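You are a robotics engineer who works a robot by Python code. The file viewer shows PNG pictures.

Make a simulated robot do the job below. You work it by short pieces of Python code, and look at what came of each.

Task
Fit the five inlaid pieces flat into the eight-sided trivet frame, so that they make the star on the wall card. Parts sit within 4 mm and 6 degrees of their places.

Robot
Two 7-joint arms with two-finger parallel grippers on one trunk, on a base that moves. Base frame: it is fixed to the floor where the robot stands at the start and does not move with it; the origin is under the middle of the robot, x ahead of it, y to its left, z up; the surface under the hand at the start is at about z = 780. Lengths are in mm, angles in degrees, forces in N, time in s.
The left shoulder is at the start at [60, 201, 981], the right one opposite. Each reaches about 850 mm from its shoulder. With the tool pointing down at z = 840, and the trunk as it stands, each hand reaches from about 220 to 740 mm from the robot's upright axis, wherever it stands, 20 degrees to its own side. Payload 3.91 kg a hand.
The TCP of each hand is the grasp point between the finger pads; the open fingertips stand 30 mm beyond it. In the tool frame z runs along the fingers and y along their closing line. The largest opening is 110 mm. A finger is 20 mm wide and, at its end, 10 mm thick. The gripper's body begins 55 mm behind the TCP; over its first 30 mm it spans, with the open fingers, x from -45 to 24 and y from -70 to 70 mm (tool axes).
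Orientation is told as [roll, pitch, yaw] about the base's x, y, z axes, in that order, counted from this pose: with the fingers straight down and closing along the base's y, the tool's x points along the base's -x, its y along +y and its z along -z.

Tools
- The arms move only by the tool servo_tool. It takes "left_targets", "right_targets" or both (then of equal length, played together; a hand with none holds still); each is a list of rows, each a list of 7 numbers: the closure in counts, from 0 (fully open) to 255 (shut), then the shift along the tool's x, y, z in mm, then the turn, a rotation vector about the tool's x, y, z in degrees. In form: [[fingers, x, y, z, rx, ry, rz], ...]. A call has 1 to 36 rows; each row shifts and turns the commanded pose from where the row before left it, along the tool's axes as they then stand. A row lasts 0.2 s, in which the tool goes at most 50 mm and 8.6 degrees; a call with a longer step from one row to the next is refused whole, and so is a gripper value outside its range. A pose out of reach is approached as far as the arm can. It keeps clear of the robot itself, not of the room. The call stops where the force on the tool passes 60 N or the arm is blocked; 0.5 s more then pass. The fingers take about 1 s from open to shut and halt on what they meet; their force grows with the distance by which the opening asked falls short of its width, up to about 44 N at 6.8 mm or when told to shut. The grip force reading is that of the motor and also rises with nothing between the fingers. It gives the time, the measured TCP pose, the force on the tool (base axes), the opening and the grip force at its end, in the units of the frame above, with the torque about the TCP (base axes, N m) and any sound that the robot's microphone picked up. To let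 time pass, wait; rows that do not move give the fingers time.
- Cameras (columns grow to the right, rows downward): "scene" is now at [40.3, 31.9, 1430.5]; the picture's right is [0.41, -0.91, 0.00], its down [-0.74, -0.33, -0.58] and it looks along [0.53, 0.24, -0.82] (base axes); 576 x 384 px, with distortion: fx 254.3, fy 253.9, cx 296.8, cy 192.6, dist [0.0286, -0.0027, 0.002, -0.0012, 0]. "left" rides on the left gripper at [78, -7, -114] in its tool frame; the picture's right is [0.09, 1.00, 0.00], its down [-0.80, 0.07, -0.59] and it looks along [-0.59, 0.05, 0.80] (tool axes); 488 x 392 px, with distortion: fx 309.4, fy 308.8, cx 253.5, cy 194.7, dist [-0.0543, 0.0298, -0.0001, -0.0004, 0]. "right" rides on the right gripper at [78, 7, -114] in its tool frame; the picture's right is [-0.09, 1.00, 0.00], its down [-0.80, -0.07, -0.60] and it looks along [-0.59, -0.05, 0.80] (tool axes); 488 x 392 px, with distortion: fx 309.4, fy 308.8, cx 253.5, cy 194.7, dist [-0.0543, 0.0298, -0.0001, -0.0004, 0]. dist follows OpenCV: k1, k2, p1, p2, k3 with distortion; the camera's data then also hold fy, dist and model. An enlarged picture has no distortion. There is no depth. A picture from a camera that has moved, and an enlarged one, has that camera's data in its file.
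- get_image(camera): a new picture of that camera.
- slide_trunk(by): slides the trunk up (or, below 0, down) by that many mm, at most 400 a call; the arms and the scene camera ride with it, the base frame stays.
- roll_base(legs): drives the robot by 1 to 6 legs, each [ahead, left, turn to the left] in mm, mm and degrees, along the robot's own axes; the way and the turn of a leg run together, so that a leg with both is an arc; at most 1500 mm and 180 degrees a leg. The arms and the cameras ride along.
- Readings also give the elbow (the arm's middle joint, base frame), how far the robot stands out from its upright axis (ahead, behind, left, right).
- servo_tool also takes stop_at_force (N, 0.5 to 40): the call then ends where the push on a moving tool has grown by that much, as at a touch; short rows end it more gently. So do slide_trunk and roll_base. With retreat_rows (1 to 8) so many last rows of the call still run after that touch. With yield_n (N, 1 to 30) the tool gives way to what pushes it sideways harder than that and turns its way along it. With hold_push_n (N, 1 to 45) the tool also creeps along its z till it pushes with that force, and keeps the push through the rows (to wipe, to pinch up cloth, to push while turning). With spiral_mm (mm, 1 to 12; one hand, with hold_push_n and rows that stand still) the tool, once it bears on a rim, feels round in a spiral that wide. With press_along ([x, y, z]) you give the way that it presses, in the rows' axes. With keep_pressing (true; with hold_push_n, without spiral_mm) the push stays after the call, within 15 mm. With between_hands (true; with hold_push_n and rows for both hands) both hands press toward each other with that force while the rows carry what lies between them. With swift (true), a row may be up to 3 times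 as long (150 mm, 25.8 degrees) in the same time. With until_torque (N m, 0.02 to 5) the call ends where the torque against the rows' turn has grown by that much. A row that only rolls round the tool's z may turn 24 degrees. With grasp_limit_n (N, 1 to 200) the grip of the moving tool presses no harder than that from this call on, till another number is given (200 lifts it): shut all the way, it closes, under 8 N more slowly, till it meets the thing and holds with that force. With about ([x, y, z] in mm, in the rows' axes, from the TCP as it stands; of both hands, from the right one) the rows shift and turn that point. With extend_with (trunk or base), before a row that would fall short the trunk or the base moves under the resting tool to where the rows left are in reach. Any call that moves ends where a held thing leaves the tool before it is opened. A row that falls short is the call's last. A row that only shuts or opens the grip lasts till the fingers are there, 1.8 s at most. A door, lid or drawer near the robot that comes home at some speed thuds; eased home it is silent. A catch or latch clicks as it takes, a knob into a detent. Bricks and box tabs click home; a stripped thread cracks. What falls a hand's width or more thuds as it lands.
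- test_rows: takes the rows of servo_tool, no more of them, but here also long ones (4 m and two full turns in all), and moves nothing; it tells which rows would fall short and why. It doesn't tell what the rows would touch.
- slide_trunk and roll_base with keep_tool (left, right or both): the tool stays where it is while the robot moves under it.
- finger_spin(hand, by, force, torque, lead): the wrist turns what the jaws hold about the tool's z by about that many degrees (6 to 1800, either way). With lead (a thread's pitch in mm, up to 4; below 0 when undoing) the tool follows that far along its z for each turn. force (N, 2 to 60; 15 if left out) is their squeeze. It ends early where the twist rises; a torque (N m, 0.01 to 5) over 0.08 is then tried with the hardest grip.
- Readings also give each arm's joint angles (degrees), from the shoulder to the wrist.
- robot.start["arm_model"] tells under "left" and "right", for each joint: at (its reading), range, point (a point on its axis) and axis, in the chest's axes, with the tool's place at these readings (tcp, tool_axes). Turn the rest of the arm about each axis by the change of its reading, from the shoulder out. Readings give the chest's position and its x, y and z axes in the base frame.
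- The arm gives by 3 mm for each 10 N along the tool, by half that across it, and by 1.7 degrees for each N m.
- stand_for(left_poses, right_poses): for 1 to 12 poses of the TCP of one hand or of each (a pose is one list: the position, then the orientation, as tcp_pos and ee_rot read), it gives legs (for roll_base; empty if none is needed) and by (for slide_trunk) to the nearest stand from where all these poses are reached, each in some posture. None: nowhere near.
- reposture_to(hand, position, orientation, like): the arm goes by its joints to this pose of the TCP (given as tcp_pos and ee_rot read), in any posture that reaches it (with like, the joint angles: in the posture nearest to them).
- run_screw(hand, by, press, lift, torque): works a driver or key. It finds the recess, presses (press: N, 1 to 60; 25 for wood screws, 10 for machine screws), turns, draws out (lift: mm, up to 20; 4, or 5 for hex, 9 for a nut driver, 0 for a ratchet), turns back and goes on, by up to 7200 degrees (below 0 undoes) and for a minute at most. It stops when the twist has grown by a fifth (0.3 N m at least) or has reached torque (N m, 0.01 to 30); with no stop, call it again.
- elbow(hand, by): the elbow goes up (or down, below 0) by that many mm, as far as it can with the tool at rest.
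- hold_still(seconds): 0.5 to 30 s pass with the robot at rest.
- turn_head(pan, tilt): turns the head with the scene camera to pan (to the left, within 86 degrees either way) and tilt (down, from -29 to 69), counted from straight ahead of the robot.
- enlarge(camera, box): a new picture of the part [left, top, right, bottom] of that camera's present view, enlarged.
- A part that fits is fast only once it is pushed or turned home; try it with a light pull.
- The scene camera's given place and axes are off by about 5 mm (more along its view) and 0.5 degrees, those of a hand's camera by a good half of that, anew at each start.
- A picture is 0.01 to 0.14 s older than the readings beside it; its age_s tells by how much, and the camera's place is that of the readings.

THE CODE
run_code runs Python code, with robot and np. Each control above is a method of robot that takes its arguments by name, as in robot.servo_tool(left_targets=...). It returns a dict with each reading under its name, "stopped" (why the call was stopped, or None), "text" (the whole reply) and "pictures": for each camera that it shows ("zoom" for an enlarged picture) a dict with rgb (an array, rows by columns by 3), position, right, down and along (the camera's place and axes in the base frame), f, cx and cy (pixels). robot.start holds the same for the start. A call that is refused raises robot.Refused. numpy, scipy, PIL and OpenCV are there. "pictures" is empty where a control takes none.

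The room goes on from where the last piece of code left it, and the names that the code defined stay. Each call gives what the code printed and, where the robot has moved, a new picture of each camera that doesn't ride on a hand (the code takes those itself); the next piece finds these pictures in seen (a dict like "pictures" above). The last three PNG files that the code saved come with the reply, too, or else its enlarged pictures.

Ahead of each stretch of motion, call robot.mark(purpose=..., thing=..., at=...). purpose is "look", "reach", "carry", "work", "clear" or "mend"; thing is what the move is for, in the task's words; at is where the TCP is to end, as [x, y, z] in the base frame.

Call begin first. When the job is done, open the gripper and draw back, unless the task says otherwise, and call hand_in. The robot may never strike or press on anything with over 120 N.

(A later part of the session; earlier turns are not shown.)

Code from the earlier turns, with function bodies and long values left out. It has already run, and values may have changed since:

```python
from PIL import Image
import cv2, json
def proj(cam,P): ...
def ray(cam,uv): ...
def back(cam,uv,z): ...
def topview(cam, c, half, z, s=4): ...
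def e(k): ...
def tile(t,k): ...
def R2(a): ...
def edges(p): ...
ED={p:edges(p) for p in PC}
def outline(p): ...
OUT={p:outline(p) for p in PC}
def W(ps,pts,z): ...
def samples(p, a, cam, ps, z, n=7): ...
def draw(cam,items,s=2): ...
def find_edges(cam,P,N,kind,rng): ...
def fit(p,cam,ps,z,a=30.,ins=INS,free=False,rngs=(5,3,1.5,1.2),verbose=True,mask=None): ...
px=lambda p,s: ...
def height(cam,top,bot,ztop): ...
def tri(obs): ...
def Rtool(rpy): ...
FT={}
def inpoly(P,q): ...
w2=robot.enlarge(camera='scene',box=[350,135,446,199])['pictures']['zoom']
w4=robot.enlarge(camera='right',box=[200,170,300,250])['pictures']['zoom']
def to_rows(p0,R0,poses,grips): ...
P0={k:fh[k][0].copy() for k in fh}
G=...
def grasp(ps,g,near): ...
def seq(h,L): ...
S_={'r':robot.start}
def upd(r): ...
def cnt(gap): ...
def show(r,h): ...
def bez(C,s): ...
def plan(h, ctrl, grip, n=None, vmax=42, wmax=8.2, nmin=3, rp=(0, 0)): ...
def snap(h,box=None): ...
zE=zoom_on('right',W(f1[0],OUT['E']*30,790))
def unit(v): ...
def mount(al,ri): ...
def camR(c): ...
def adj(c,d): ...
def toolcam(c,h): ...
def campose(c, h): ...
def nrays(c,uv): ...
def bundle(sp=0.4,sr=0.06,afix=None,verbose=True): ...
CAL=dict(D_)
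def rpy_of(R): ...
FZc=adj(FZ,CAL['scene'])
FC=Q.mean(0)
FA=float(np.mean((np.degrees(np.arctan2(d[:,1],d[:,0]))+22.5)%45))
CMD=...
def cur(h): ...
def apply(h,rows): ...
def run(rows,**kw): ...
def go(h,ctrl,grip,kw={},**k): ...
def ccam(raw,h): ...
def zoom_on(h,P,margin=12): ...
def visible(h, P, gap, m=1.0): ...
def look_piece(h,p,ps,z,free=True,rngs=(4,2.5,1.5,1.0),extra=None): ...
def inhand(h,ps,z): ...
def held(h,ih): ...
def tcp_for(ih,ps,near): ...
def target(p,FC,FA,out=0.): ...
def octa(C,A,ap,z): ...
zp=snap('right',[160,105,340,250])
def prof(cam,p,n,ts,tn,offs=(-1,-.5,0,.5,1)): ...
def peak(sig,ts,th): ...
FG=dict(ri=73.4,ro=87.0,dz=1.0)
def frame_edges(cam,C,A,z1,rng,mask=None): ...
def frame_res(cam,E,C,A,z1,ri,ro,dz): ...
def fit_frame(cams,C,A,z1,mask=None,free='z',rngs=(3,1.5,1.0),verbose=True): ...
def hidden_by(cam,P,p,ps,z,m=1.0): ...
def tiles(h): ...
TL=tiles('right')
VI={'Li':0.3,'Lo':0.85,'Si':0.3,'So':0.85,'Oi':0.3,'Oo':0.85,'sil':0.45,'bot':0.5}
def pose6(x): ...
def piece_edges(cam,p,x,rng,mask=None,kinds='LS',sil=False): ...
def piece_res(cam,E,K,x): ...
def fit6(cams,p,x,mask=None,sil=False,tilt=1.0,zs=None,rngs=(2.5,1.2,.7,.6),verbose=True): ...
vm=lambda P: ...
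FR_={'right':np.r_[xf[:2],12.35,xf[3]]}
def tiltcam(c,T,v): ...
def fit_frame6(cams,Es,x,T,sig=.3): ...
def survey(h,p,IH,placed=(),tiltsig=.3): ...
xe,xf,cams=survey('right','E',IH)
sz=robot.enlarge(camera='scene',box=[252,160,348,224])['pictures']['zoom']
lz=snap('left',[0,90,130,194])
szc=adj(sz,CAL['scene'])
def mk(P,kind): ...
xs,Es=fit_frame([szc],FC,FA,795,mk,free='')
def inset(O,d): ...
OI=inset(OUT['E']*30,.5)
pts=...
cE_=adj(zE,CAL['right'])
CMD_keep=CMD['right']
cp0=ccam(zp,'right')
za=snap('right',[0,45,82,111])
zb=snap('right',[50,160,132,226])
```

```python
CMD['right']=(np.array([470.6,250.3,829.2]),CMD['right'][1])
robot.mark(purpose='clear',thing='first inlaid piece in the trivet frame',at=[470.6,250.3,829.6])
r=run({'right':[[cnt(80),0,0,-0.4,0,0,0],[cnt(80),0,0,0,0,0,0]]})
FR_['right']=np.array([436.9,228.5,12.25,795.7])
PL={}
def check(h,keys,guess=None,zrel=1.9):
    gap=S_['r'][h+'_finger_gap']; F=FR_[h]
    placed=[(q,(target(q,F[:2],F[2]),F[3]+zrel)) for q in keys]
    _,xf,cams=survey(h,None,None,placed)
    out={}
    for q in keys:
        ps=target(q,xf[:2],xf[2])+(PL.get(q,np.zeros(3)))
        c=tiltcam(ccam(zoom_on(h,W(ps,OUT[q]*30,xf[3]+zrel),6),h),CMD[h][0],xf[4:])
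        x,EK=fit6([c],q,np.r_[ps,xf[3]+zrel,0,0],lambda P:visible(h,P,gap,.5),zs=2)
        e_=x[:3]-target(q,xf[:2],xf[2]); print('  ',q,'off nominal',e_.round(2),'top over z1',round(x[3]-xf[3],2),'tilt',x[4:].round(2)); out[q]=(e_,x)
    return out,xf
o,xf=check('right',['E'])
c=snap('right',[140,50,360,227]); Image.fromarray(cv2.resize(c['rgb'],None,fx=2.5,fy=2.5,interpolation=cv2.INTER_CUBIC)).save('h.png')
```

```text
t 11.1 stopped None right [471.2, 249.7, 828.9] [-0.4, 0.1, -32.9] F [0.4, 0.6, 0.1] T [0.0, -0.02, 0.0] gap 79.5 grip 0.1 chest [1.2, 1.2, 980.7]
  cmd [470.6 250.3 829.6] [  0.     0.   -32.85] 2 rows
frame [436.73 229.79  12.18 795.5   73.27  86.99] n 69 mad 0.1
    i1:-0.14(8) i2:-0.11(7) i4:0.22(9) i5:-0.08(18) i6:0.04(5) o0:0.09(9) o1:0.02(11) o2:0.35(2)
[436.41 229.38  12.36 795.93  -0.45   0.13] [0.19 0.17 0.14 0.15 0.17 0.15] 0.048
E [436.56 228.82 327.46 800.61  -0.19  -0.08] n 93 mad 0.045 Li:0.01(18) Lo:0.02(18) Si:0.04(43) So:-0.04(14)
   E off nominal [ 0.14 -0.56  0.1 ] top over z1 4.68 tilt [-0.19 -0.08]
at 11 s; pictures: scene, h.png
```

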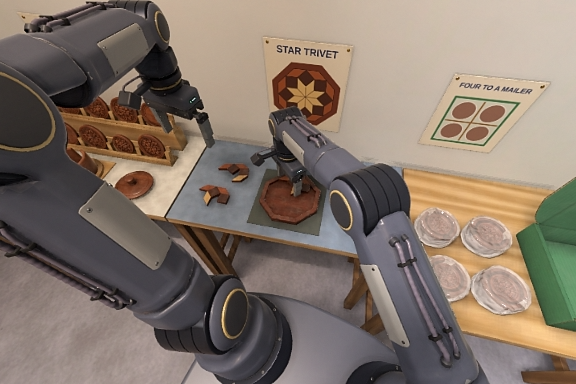

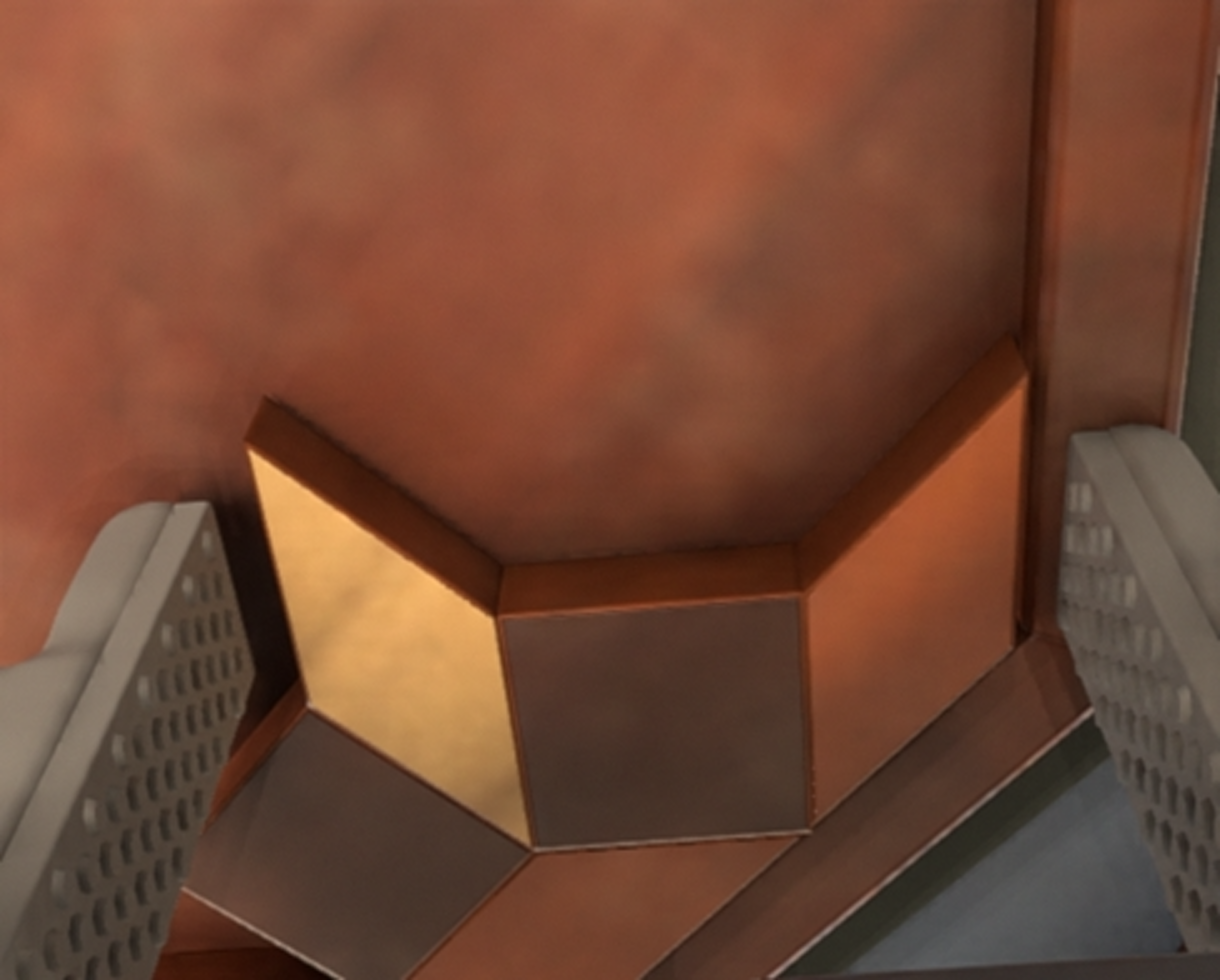

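```python
xE=o['E'][1]; zfl=xE[3]-10
T=CMD['right'][0]; TL3=tiles('right'); cams=[tiltcam(ccam(t,'right'),T,xf[4:]) for t in TL3]
bx=([0,45,82,111],[50,160,132,226],[295,15,377,81],[290,100,372,166],[140,190,222,256],[10,0,92,66])
ZZ=[tiltcam(ccam(snap('right',b_),'right'),T,xf[4:]) for b_ in bx]
ims=[draw(c,[(octa(xf[:2],xf[2],73.27,xf[3]),(0,255,255)),(octa(xf[:2],xf[2],73.27,zfl),(0,255,0))],1.1) for c in ZZ]
Image.fromarray(np.vstack([np.hstack(ims[:3]),np.hstack(ims[3:])])).save('h.png')
# rectified strips of each side on the floor plane
def strip(cams,C,A,k,z,r0=66,r1=96,s=14):
    a=np.radians(A+45*k); n=np.array([np.cos(a),np.sin(a),0]); t=np.array([-n[1],n[0],0])
    rr,tt=np.meshgrid(np.arange(r0,r1,1/s),np.arange(-30,30,1/4)); P=np.r_[C,z]+rr[...,None]*n+tt[...,None]*t
    out=np.zeros(rr.shape+(3,),np.uint8)
    for c in cams:
        uv=proj(c,P.reshape(-1,3)).reshape(rr.shape+(2,)).astype(np.float32); m=(uv[...,0]>1)&(uv[...,1]>1)&(uv[...,0]<c['rgb'].shape[1]-2)&(uv[...,1]<c['rgb'].shape[0]-2)
        out[m]=cv2.remap(np.ascontiguousarray(c['rgb']),uv[...,0],uv[...,1],cv2.INTER_CUBIC)[m]
    out=(255*(out/255.)**.7).astype(np.uint8)
    for r_ in range(r0,r1): out[:6 if r_%5 else 14,int((r_-r0)*s)]=(255,255,0)
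    cv2.putText(out,str(k),(5,40),0,.8,(255,255,255),2); return out
ss=[strip(cams+ZZ,xf[:2],xf[2],k,zfl) for k in range(8)]
Image.fromarray(np.vstack([np.hstack(ss[:4]),np.hstack(ss[4:])])).save('h2.png')
```

```text
at 11 s; pictures: h.png, h2.png
```

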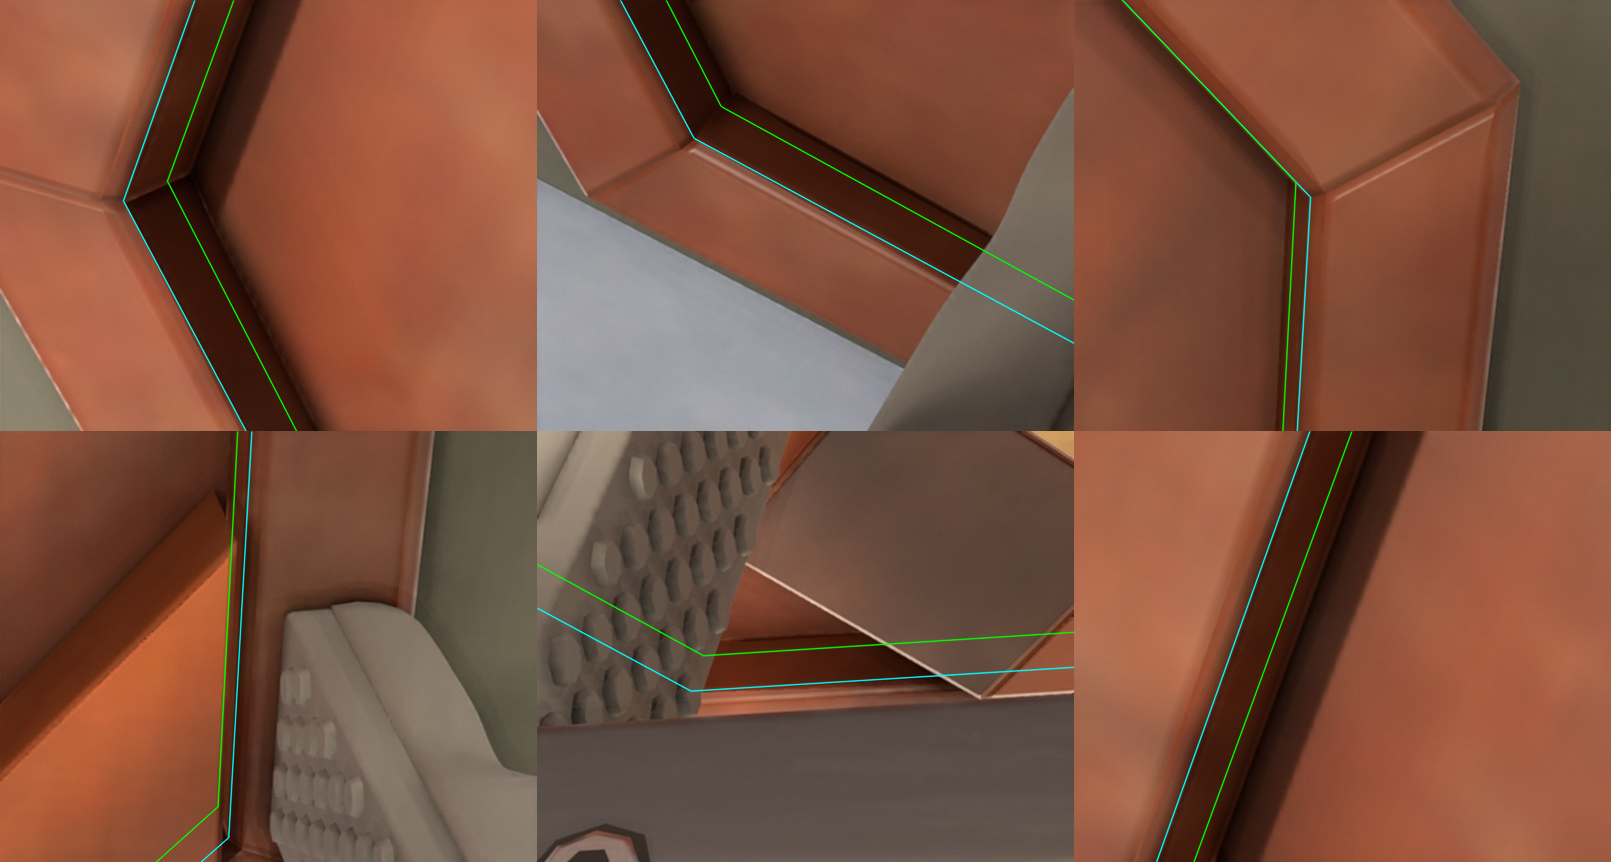

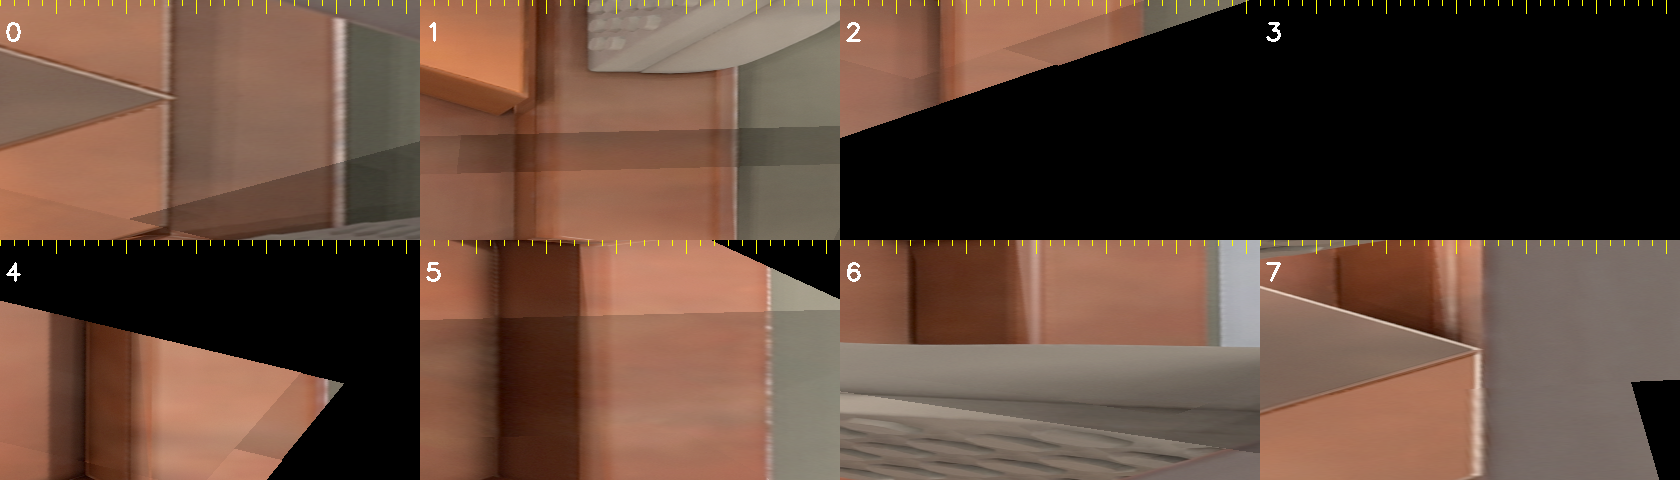

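```python
A_=lambda c,n:adj(c,CAL[n])
print('table back right',tri([(A_(w4,'right'),px((985-732,438),1.5)),(A_(w2,'scene'),px((1240-806.4,272),1.4))]))
print('mat back left',tri([(A_(FT['left',-1],'left'),px((712,481),1.5)),(FZc,px((333,35),2.5))]))
c5=A_(TL[2],'right')
cm=tiltcam(ccam(snap('right',[406,60,488,126]),'right'),T,xf[4:])
Image.fromarray(cv2.resize(cm['rgb'],None,fx=2,fy=2,interpolation=cv2.INTER_CUBIC)).save('h2.png')
print('back right corner on z',[back(A_(w4,'right'),px((985-732,438),1.5),z)[0].round(1) for z in (778,780)],[back(A_(w2,'scene'),px((1240-806.4,272),1.4),z)[0].round(1) for z in (778,780)])
zc=[robot.enlarge(camera='scene',box=b_)['pictures']['zoom'] for b_ in ([190,165,286,229],)]
Image.fromarray(cv2.resize(zc[0]['rgb'][0:260,0:400],None,fx=3.8,fy=3.8,interpolation=cv2.INTER_CUBIC)).save('h.png')
la=snap('left',[200,95,282,161]); Image.fromarray(cv2.resize(la['rgb'],None,fx=2.8,fy=2.8,interpolation=cv2.INTER_CUBIC)).save('h3.png')
```

```text
table back right [702.88322358 -59.2335818  782.78850375]
mat back left [516.88174613 353.28372648 780.29187342]
back right corner on z [array([707.2, -59.8, 778. ]), array([705.4, -59.5, 780. ])] [array([707.9, -60.1, 778. ]), array([705.9, -59.8, 780. ])]
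at 11 s; pictures: h2.png, h.png, h3.png
```

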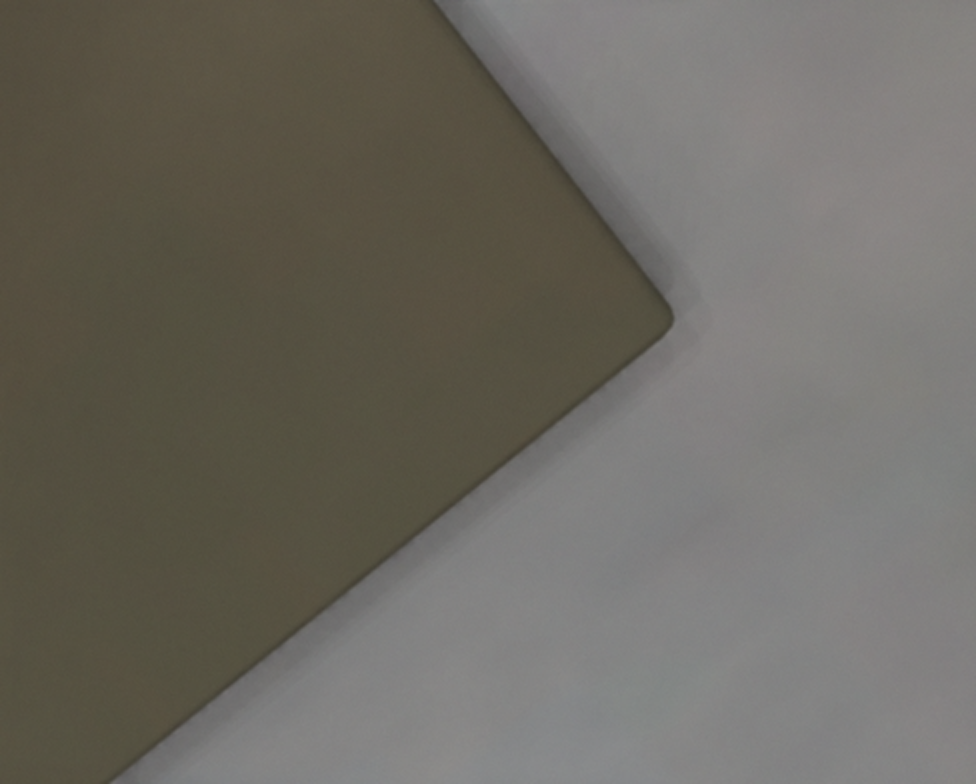

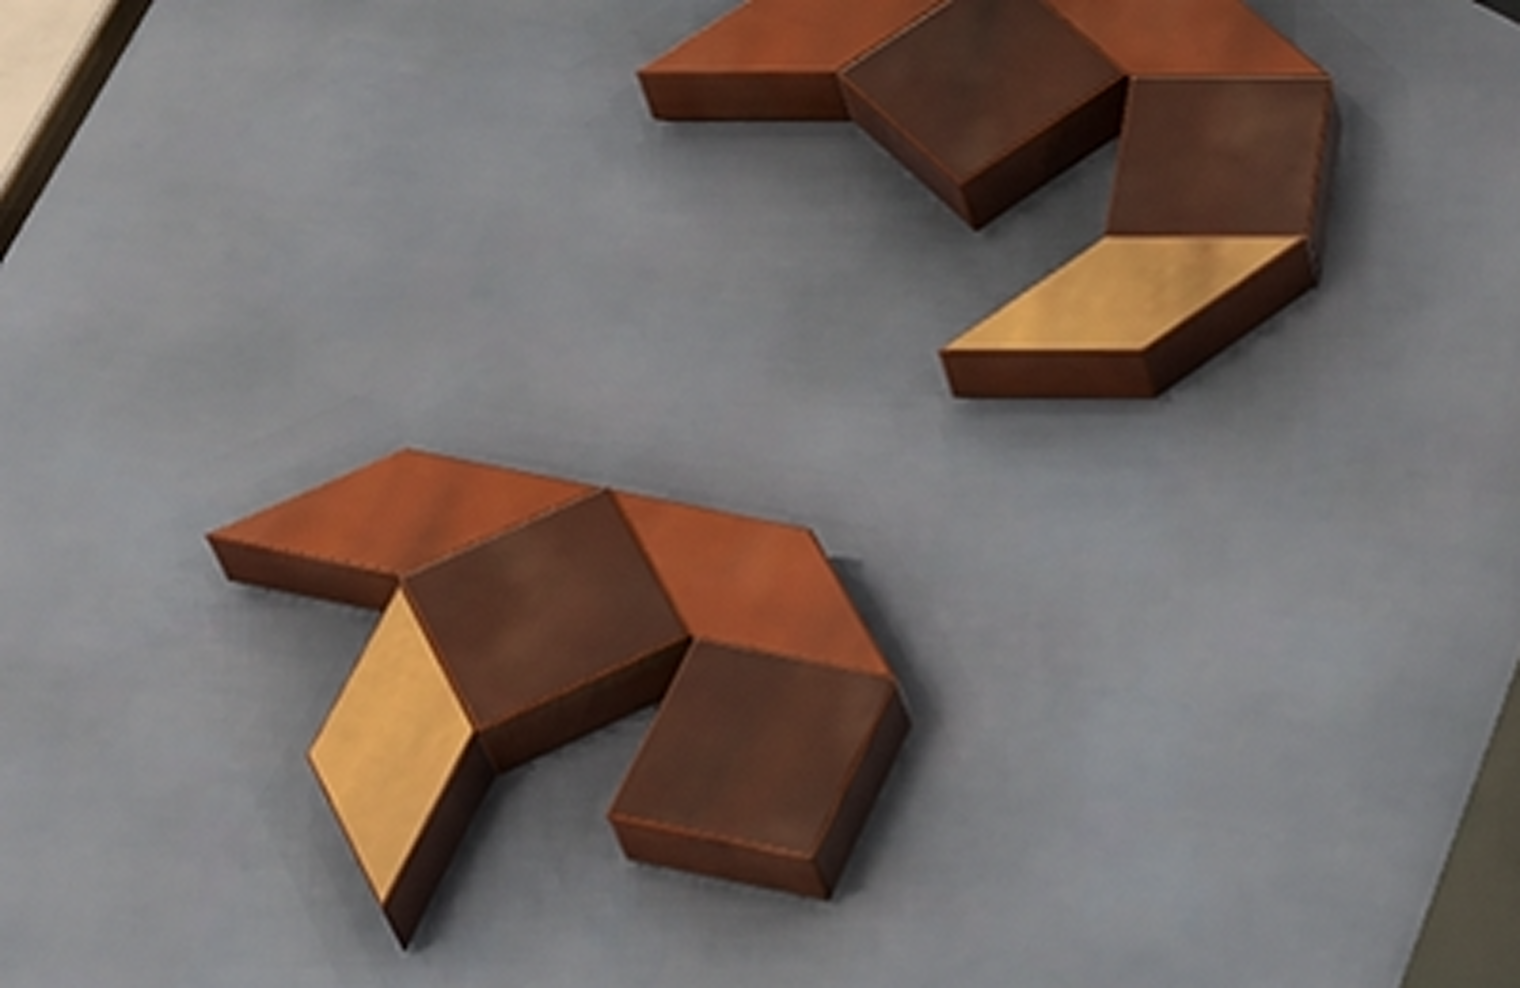

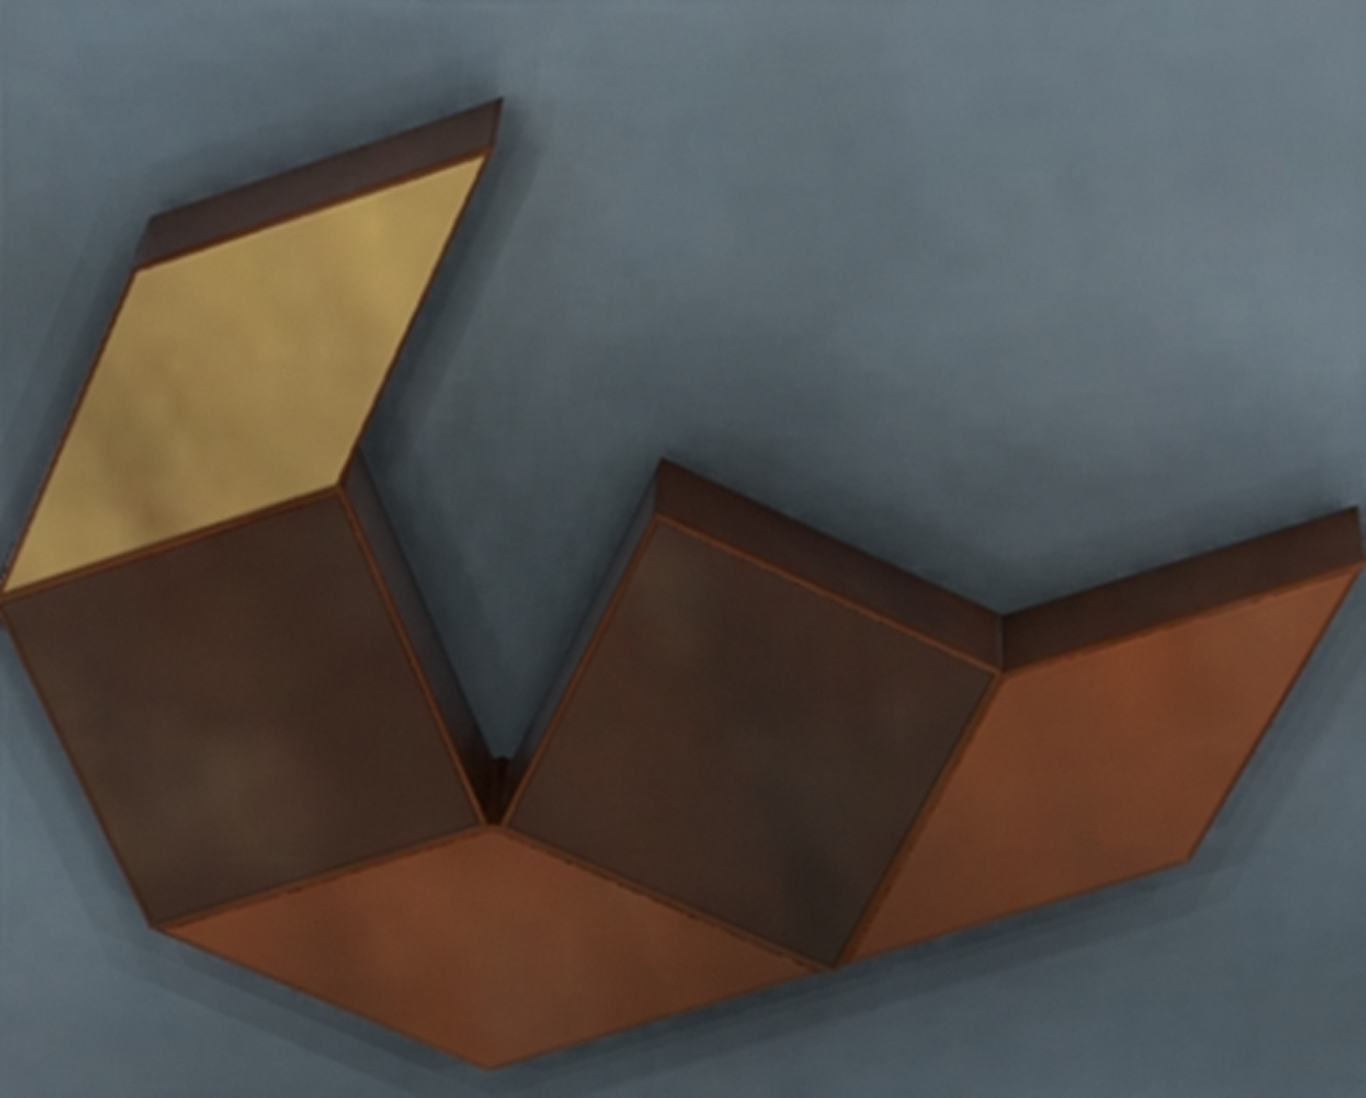

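```python
print('mat corner',tri([(cm,px((674,319),2)),(FZc,px((333,35),2.5))]),tri([(cm,px((674,319),2)),(A_(FT['left',-1],'left'),px((712,481),1.5))]))
KEEP={'E_rel':dict(cams=cams,T=T.copy(),xf=xf.copy(),xE=xE.copy())}
g,y=grasp(P0['D'],G['D'],60); T,rpy=cur('right'); print(g,y)
robot.mark(purpose='reach',thing='inlaid piece at the far right',at=[g[0],g[1],814])
r=go('right',[[T[0],T[1],900,rpy[2]],[g[0],g[1],905,y],[g[0],g[1],846,y]],lambda u:cnt(80) if u<.25 else cnt(56))
def find_piece(h,p,ps,z=790.):
    gap=S_['r'][h+'_finger_gap']
    ps,z2,raw,c,f=look_piece(h,p,ps,z,free=False)
    x,EK=fit6([c],p,np.r_[ps,z,0,0],lambda P:visible(h,P,gap,.5),sil=True,tilt=.3,zs=3,rngs=(1.5,1.,.7,.6))
    return x,c,raw,f
x,c,raw,f=find_piece('right','D',P0['D'])
print(campose(raw,'right')[0],rpy_of(campose(raw,'right')[1]))
Image.fromarray(draw(ccam(snap('right'),'right'),[(W(x[:3],OUT['D']*30,x[3]),(0,255,0))],2.5)).save('h.png')
```

```text
mat corner [518.20962654 355.07442281 777.10883738] [515.04204381 353.79408555 781.92542752]
[562.33369288  62.23732279] 59.81361029575322
t 15.0 stopped None right [561.7, 59.8, 846.9] [0.0, 0.0, 59.6] F [0.5, 0.3, -0.1] T [0.02, 0.01, 0.0] gap 55.4 grip 0.1 chest [1.4, 0.7, 980.7]
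  cmd [562.3  62.2 846. ] [ 0.    0.   59.81] 17 rows
D pose [544.39  33.24  60.23] a 30.0 z(a=30) 790.0 n 70 mad 0.02 in 1.0 [np.float64(-0.02), np.float64(0.01), np.float64(-0.01)]
D [544.42  33.5   60.06 789.43  -0.07   0.11] n 153 mad 0.033 Li:-0.05(54) Lo:-0.01(54) Si:0.46(27) sil:0.01(18)
[563.08051972  59.61244154 846.90932341] [ 0.05880296 -0.01207984 59.72466624]
at 15 s; pictures: scene, h.png
```

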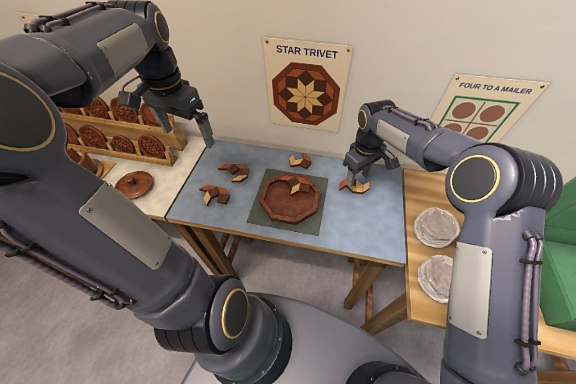

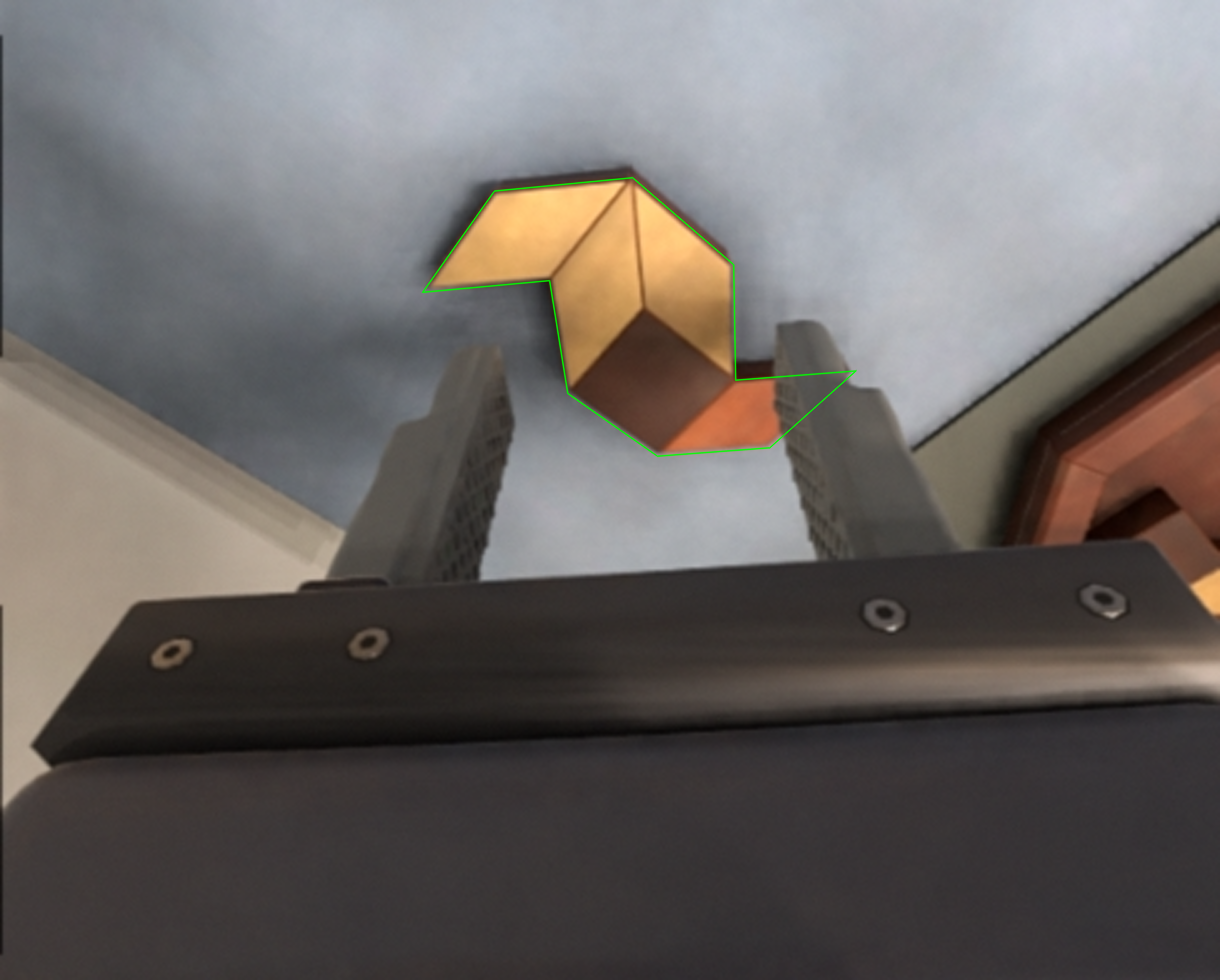

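```python
def piece_edges(cam,p,x,rng,mask=None,kinds='LS',sil=False):
    R,o=pose6(x); cl=(cam['position']-o)@R; out=[]; K=[]
    for p0,p1,t,nb in ED[p]:
        d=p1-p0; nr=np.array([d[1],-d[0]])
        for s in np.linspace(.15,.85,9):
            q=(p0+d*s)*30; fac=(cl[:2]-q)@nr/cl[2]; todo=[]
            if t in kinds and not (t=='S' and ((nb is None and fac<0.03) or nb=='L')) and not (t=='L' and nb=='L' and rng>2): todo.append((t+('i' if nb else 'o'),0))
            if sil and nb is None and fac<-0.03 and t!='L': todo.append(('sil',0))
            for kd,zz in todo:
                P=o+R@np.r_[q-nr*VI[kd],zz]; n=R@np.r_[nr,0]; tn=R@np.r_[d,0]
                if mask is not None and not mask(np.array([P,P+tn,P-tn])).all(): continue
                hi=rng if kd[0]!='S' else min(rng,0.6)
                ts=np.arange(-rng,hi+.01,.05); pr,ok=prof(cam,P,n,ts,tn)
                if not ok: continue
                if kd[0]=='L': v=peak(pr[:,1],ts,20)
                elif kd[0]=='S': v=peak(-(pr[:,0]-pr[:,2])-.3*pr[:,0],ts,15)
                else: v=peak(pr[:,0]-pr[:,2],ts,15)
                if v is not None: out.append(np.r_[proj(cam,P+n*v)[0],q,nr,zz]); K.append(kd)
    return np.array(out).reshape(-1,7),K
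sE=robot.enlarge(camera='scene',box=[244,166,340,230])['pictures']['zoom']
x,c,raw,f=find_piece('right','D',x[:3])
g,y=grasp(x[:3],G['D'],60); zg=x[3]+23.5
robot.mark(purpose='reach',thing='inlaid piece at the far right',at=[g[0],g[1],zg])
r=go('right',[[g[0],g[1],zg+18,y],[g[0],g[1],zg,y]],cnt(54),n=4)
x,c,raw,f=find_piece('right','D',x[:3],x[3])
g,y=grasp(x[:3],G['D'],60); T,rpy=cur('right'); off=(g-T[:2])@R2(y); print('off',off,y-rpy[2],'depth',30-(T[2]-x[3]))
if abs(off).max()<2.5 and 4.5<30-(T[2]-x[3])<8.5:
    r=run({'right':[[255,0,0,0,0,0,0]]},grasp_limit_n=18)
    x,c,raw,f=find_piece('right','D',x[:3],x[3]); IH=inhand('right',x[:3],x[3]); print(IH)
Image.fromarray(draw(c,[(W(x[:3],OUT['D']*30,x[3]),(0,255,0))],2)).save('h.png')
Image.fromarray(cv2.resize(sE['rgb'],None,fx=2.5,fy=2.5,interpolation=cv2.INTER_CUBIC)).save('h2.png')
```

```text
D pose [544.38  33.23  60.23] a 30.0 z(a=30) 790.0 n 70 mad 0.02 in 1.0 [np.float64(-0.02), np.float64(0.01), np.float64(-0.01)]
D [544.39  33.48  60.05 789.48  -0.06   0.16] n 135 mad 0.023 Li:-0.06(54) Lo:0.00(54) Si:0.02(9) sil:-0.01(18)
t 16.3 stopped None right [561.6, 65.2, 813.8] [0.0, 0.1, 59.6] F [-0.1, 0.5, -0.3] T [0.02, 0.01, 0.0] gap 53.6 grip 0.1 chest [1.4, 0.7, 980.7]
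  cmd [562.5  64.9 813. ] [ 0.    0.   60.05] 4 rows
D pose [544.5   31.68  60.44] a 30.0 z(a=30) 789.5 n 70 mad 0.03 in 1.0 [np.float64(-0.05), np.float64(0.01), np.float64(-0.0)]
D [544.54  31.93  60.27 789.    -0.03   0.14] n 135 mad 0.024 Li:-0.07(54) Lo:0.00(54) Si:0.01(9) sil:0.00(18)
off [-1.27540782 -0.76218296] 0.2175551680213914 depth 6.025167727884082
t 17.7 stopped None right [562.0, 64.4, 814.3] [0.2, 0.2, 59.7] F [0.4, -0.4, 0.2] T [-0.02, 0.01, -0.02] gap 40.9 grip 16.9 chest [1.4, 0.7, 980.7]
  cmd [562.5  64.9 813. ] [ 0.    0.   60.05] 1 rows
D pose [544.34  32.91  59.89] a 30.0 z(a=30) 789.0 n 56 mad 0.09 in 1.0 [np.float64(0.08), np.float64(0.02), np.float64(0.11)]
D [544.28  32.63  60.13 789.55   0.15   0.18] n 120 mad 0.034 Li:-0.07(54) Lo:-0.00(40) Si:0.04(9) sil:-0.02(17)
(array([-37.00992974,  -0.32588307,   0.07654636]), np.float64(23.428041359384565))
at 18 s; pictures: scene, h.png, h2.png
```

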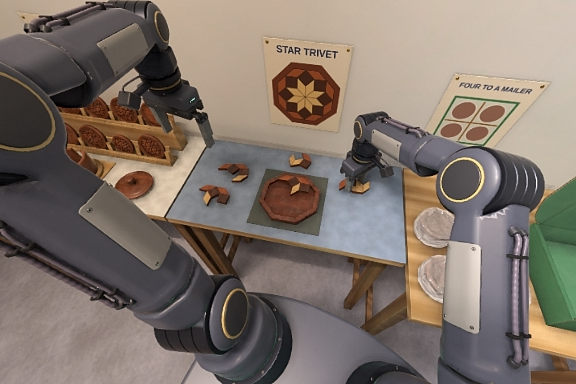

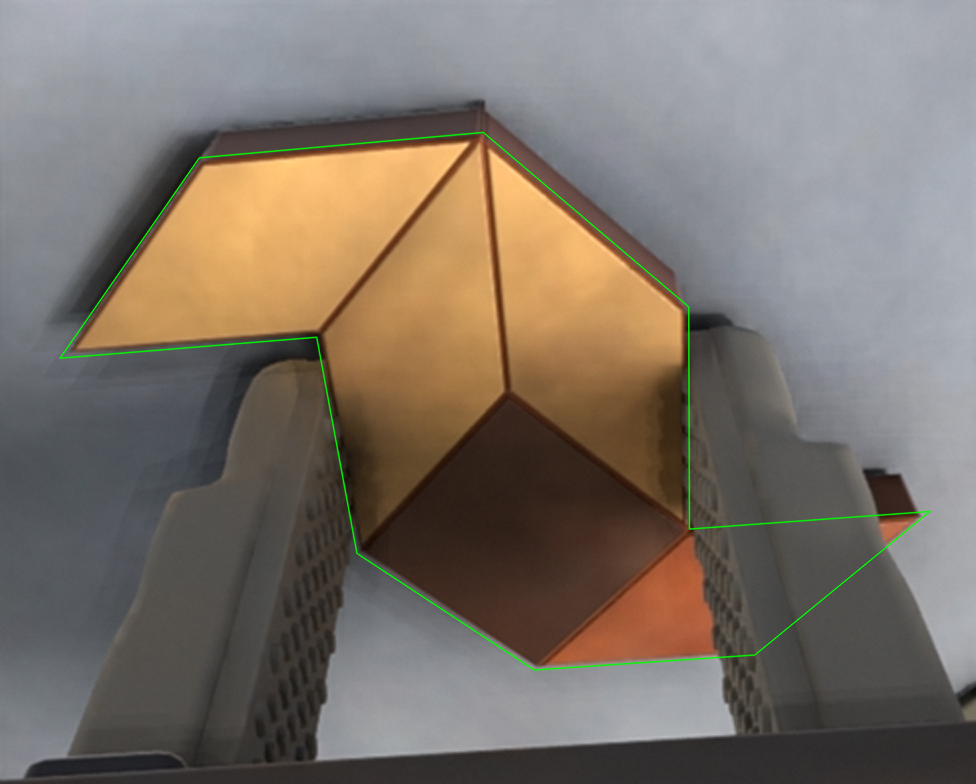

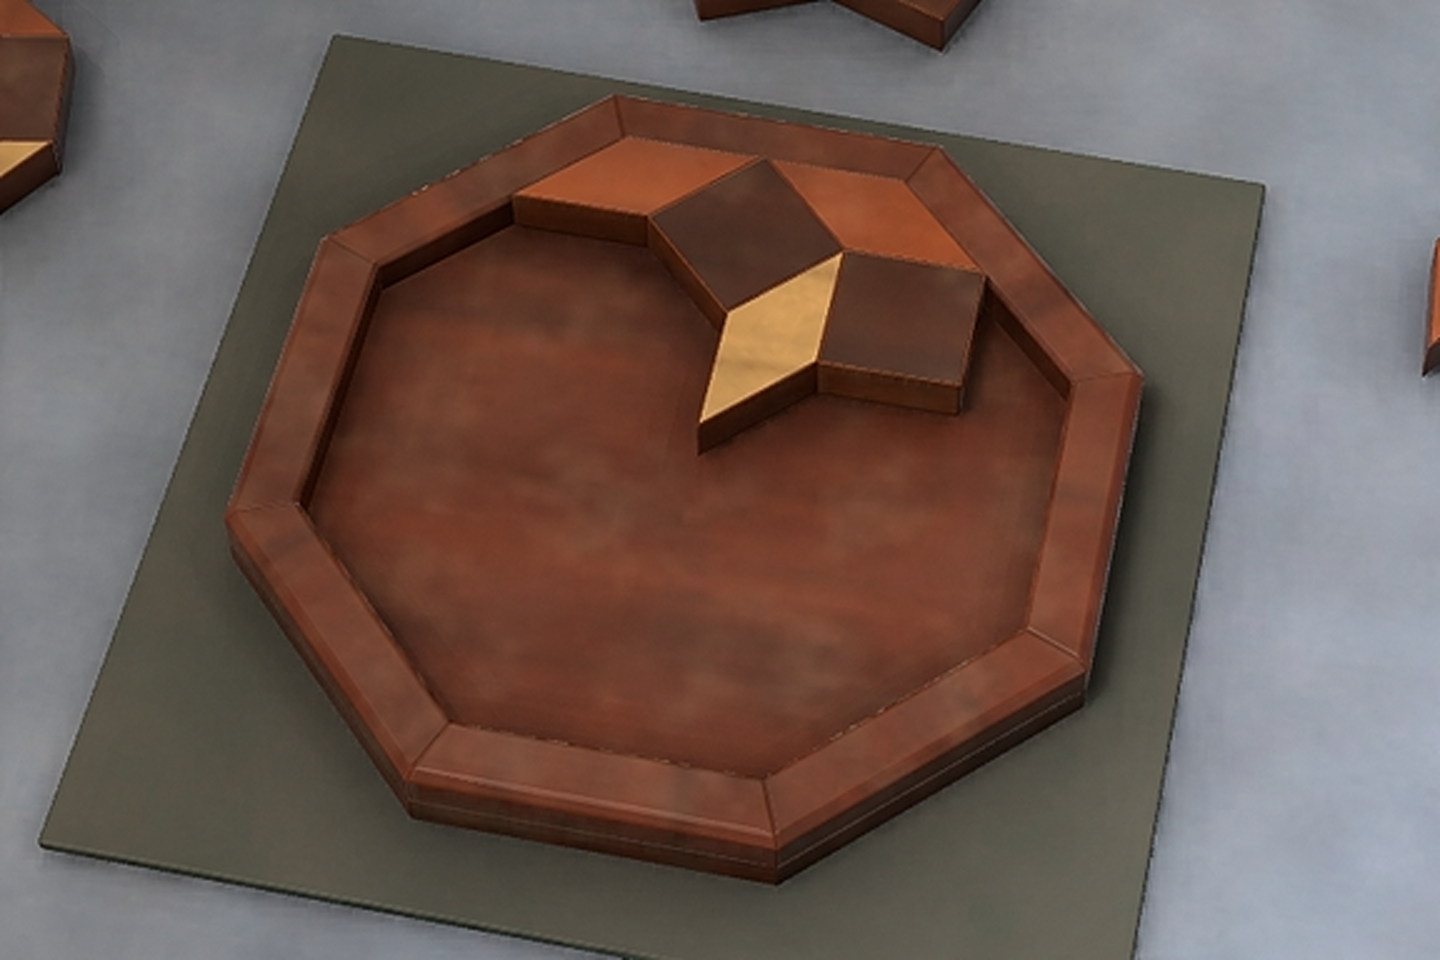

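```python
FR_['right']=np.array([437.2,229.3,12.3,796.])
t,y=tcp_for(IH,target('D',FR_['right'][:2],12.3,.3),148); print(t,y)
T,rpy=cur('right')
robot.mark(purpose='carry',thing='second inlaid piece into the trivet frame',at=[t[0],t[1],824])
r=go('right',[[T[0],T[1],885,rpy[2]],[t[0],t[1],895,y],[t[0],t[1],838,y]],255,vmax=36)
raw=snap('right'); print(campose(raw,'right')[0],rpy_of(campose(raw,'right')[1]))
c=ccam(raw,'right'); ps,z=held('right',IH); F=FR_['right']
Image.fromarray(draw(c,[(W(ps,OUT['D']*30,z),(0,255,0)),(octa(F[:2],F[2],73.2,F[3]),(0,255,255)),(W(target('E',F[:2],F[2]),OUT['E']*30,800.5),(255,255,0))],2.5)).save('h.png')
```

```text
[405.6536103  249.22392017] 147.22345363518855
t 21.4 stopped None right [405.7, 249.1, 839.7] [0.2, -0.1, 146.9] F [0.1, 0.5, -0.2] T [0.01, 0.0, 0.02] gap 40.6 grip 17.0 chest [1.1, 1.1, 980.7]
  cmd [405.7 249.2 838. ] [  0.     0.   147.22] 16 rows
[406.66881589 249.34109418 838.83022672] [  0.24080965  -0.11635831 146.84805715]
at 21 s; pictures: scene, h.png
```

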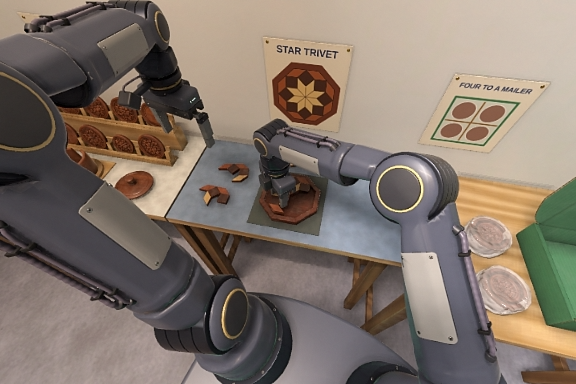

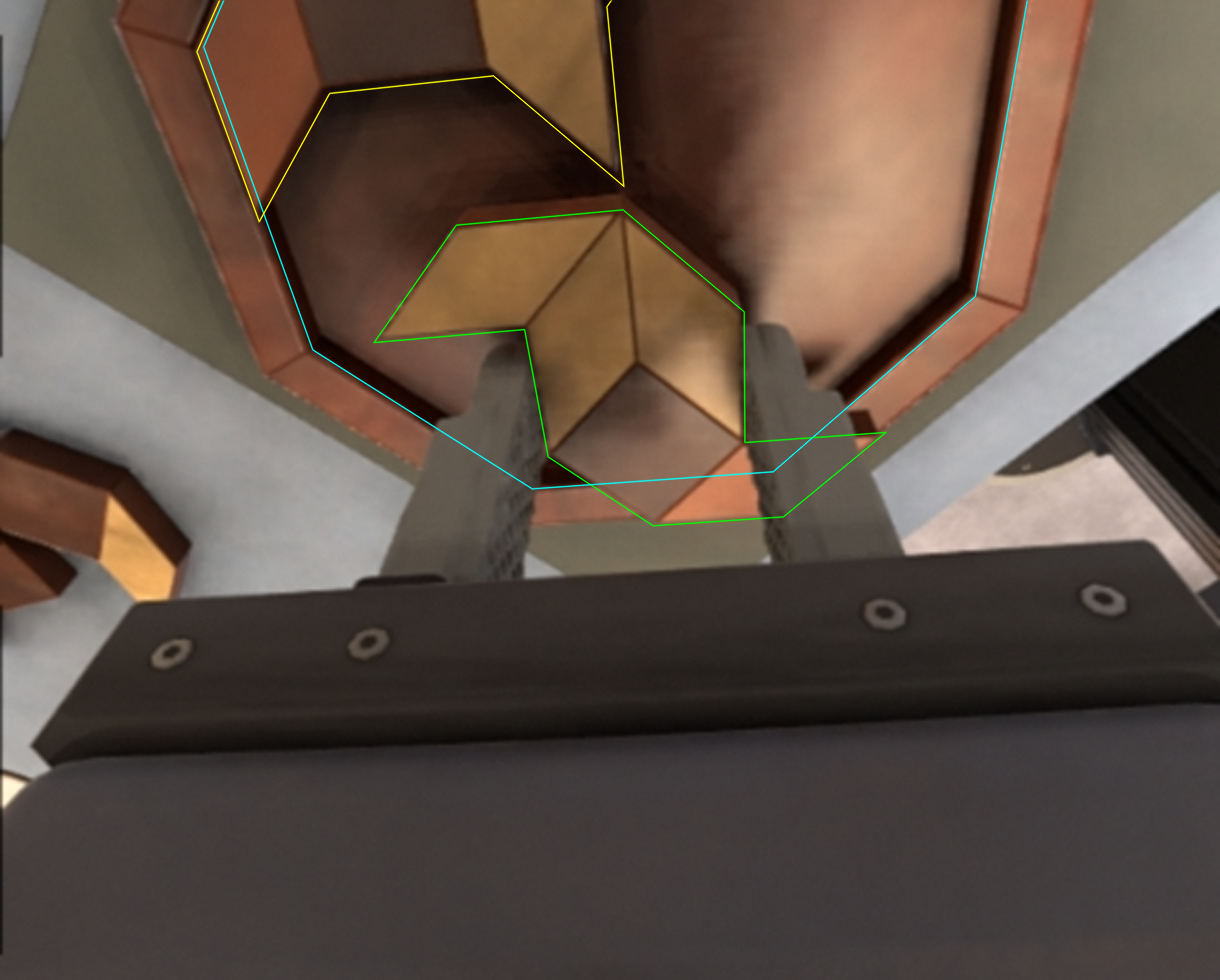

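```python
PL={'E':np.array([0.1,-0.6,0.1])}; ZREL=4.3
def survey2(h,p,IH,keys,free='z',zsig=.6):
    gap=S_['r'][h+'_finger_gap']; F=FR_[h]; T=CMD[h][0]
    placed=[(q,(target(q,F[:2],F[2])+PL[q],F[3]+ZREL)) for q in keys]
    xe,xf,cams=survey(h,p,IH,placed)
    out={}
    for q in keys:
        ps=target(q,xf[:2],xf[2])+PL[q]
        def mk(P):
            m=visible(h,P,gap,.5)
            if p: m&=~hidden_by(cams[0],P,p,xe[:3],xe[3],.5)
            return m
        try:
            x,EK=fit6(cams,q,np.r_[ps,xf[3]+ZREL,0,0],mk,zs=zsig,tilt=.02,rngs=(2.1,1.2,.7,.6))
        except Exception as ex: print(q,'not seen',ex); continue
        e_=x[:3]-target(q,xf[:2],xf[2]); v=(W(x[:3],[[36,15]],x[3])[0]-cams[0]['position']); 
        print('  ',q,'off nominal',e_.round(2),'top over z1',round(x[3]-xf[3],2),'slide per mm up',(v[:2]/v[2]).round(2)); out[q]=(e_,x)
    return xe,xf,cams,out
xe,xf,cams,o=survey2('right','D',IH,['E'])
ims=[draw(c,[(octa(xf[:2],xf[2],FG['ri'],xf[3]),(0,255,255)),(W(o['E'][1][:3],OUT['E']*30,o['E'][1][3]),(255,255,0))],1.1) for c in cams]
Image.fromarray(np.vstack([np.hstack(ims[:3]),np.hstack(ims[3:])])).save('h.png')
```

```text
D [437.04 229.44 147.4  814.8    0.38   0.11] n 99 mad 0.023 Li:-0.06(54) Lo:0.00(36) Si:0.01(9)
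frame [438.06 229.89  12.69 795.27  73.27  86.99] n 93 mad 0.05
    i1:-0.01(10) i2:0.06(7) i3:0.04(1) i4:0.07(10) i5:-0.00(14) o1:0.05(18) o2:-0.09(7) o3:-0.05(5) o4:-0.06(9) o5:0.02(12)
[437.81 230.15  12.74 795.15   0.17   0.17] [0.27 0.26 0.12 0.12 0.17 0.16] 0.034
piece - nominal [-0.84 -0.64 -0.34] top above z1 19.63
E [438.3  229.45 327.87 799.61   0.     0.  ] n 24 mad 0.006 Li:-0.03(2) Lo:-0.00(18) Si:0.02(4)
   E off nominal [ 0.49 -0.7   0.13] top over z1 4.45 slide per mm up [-0.05 -0.13]
at 21 s; pictures: h.png
```

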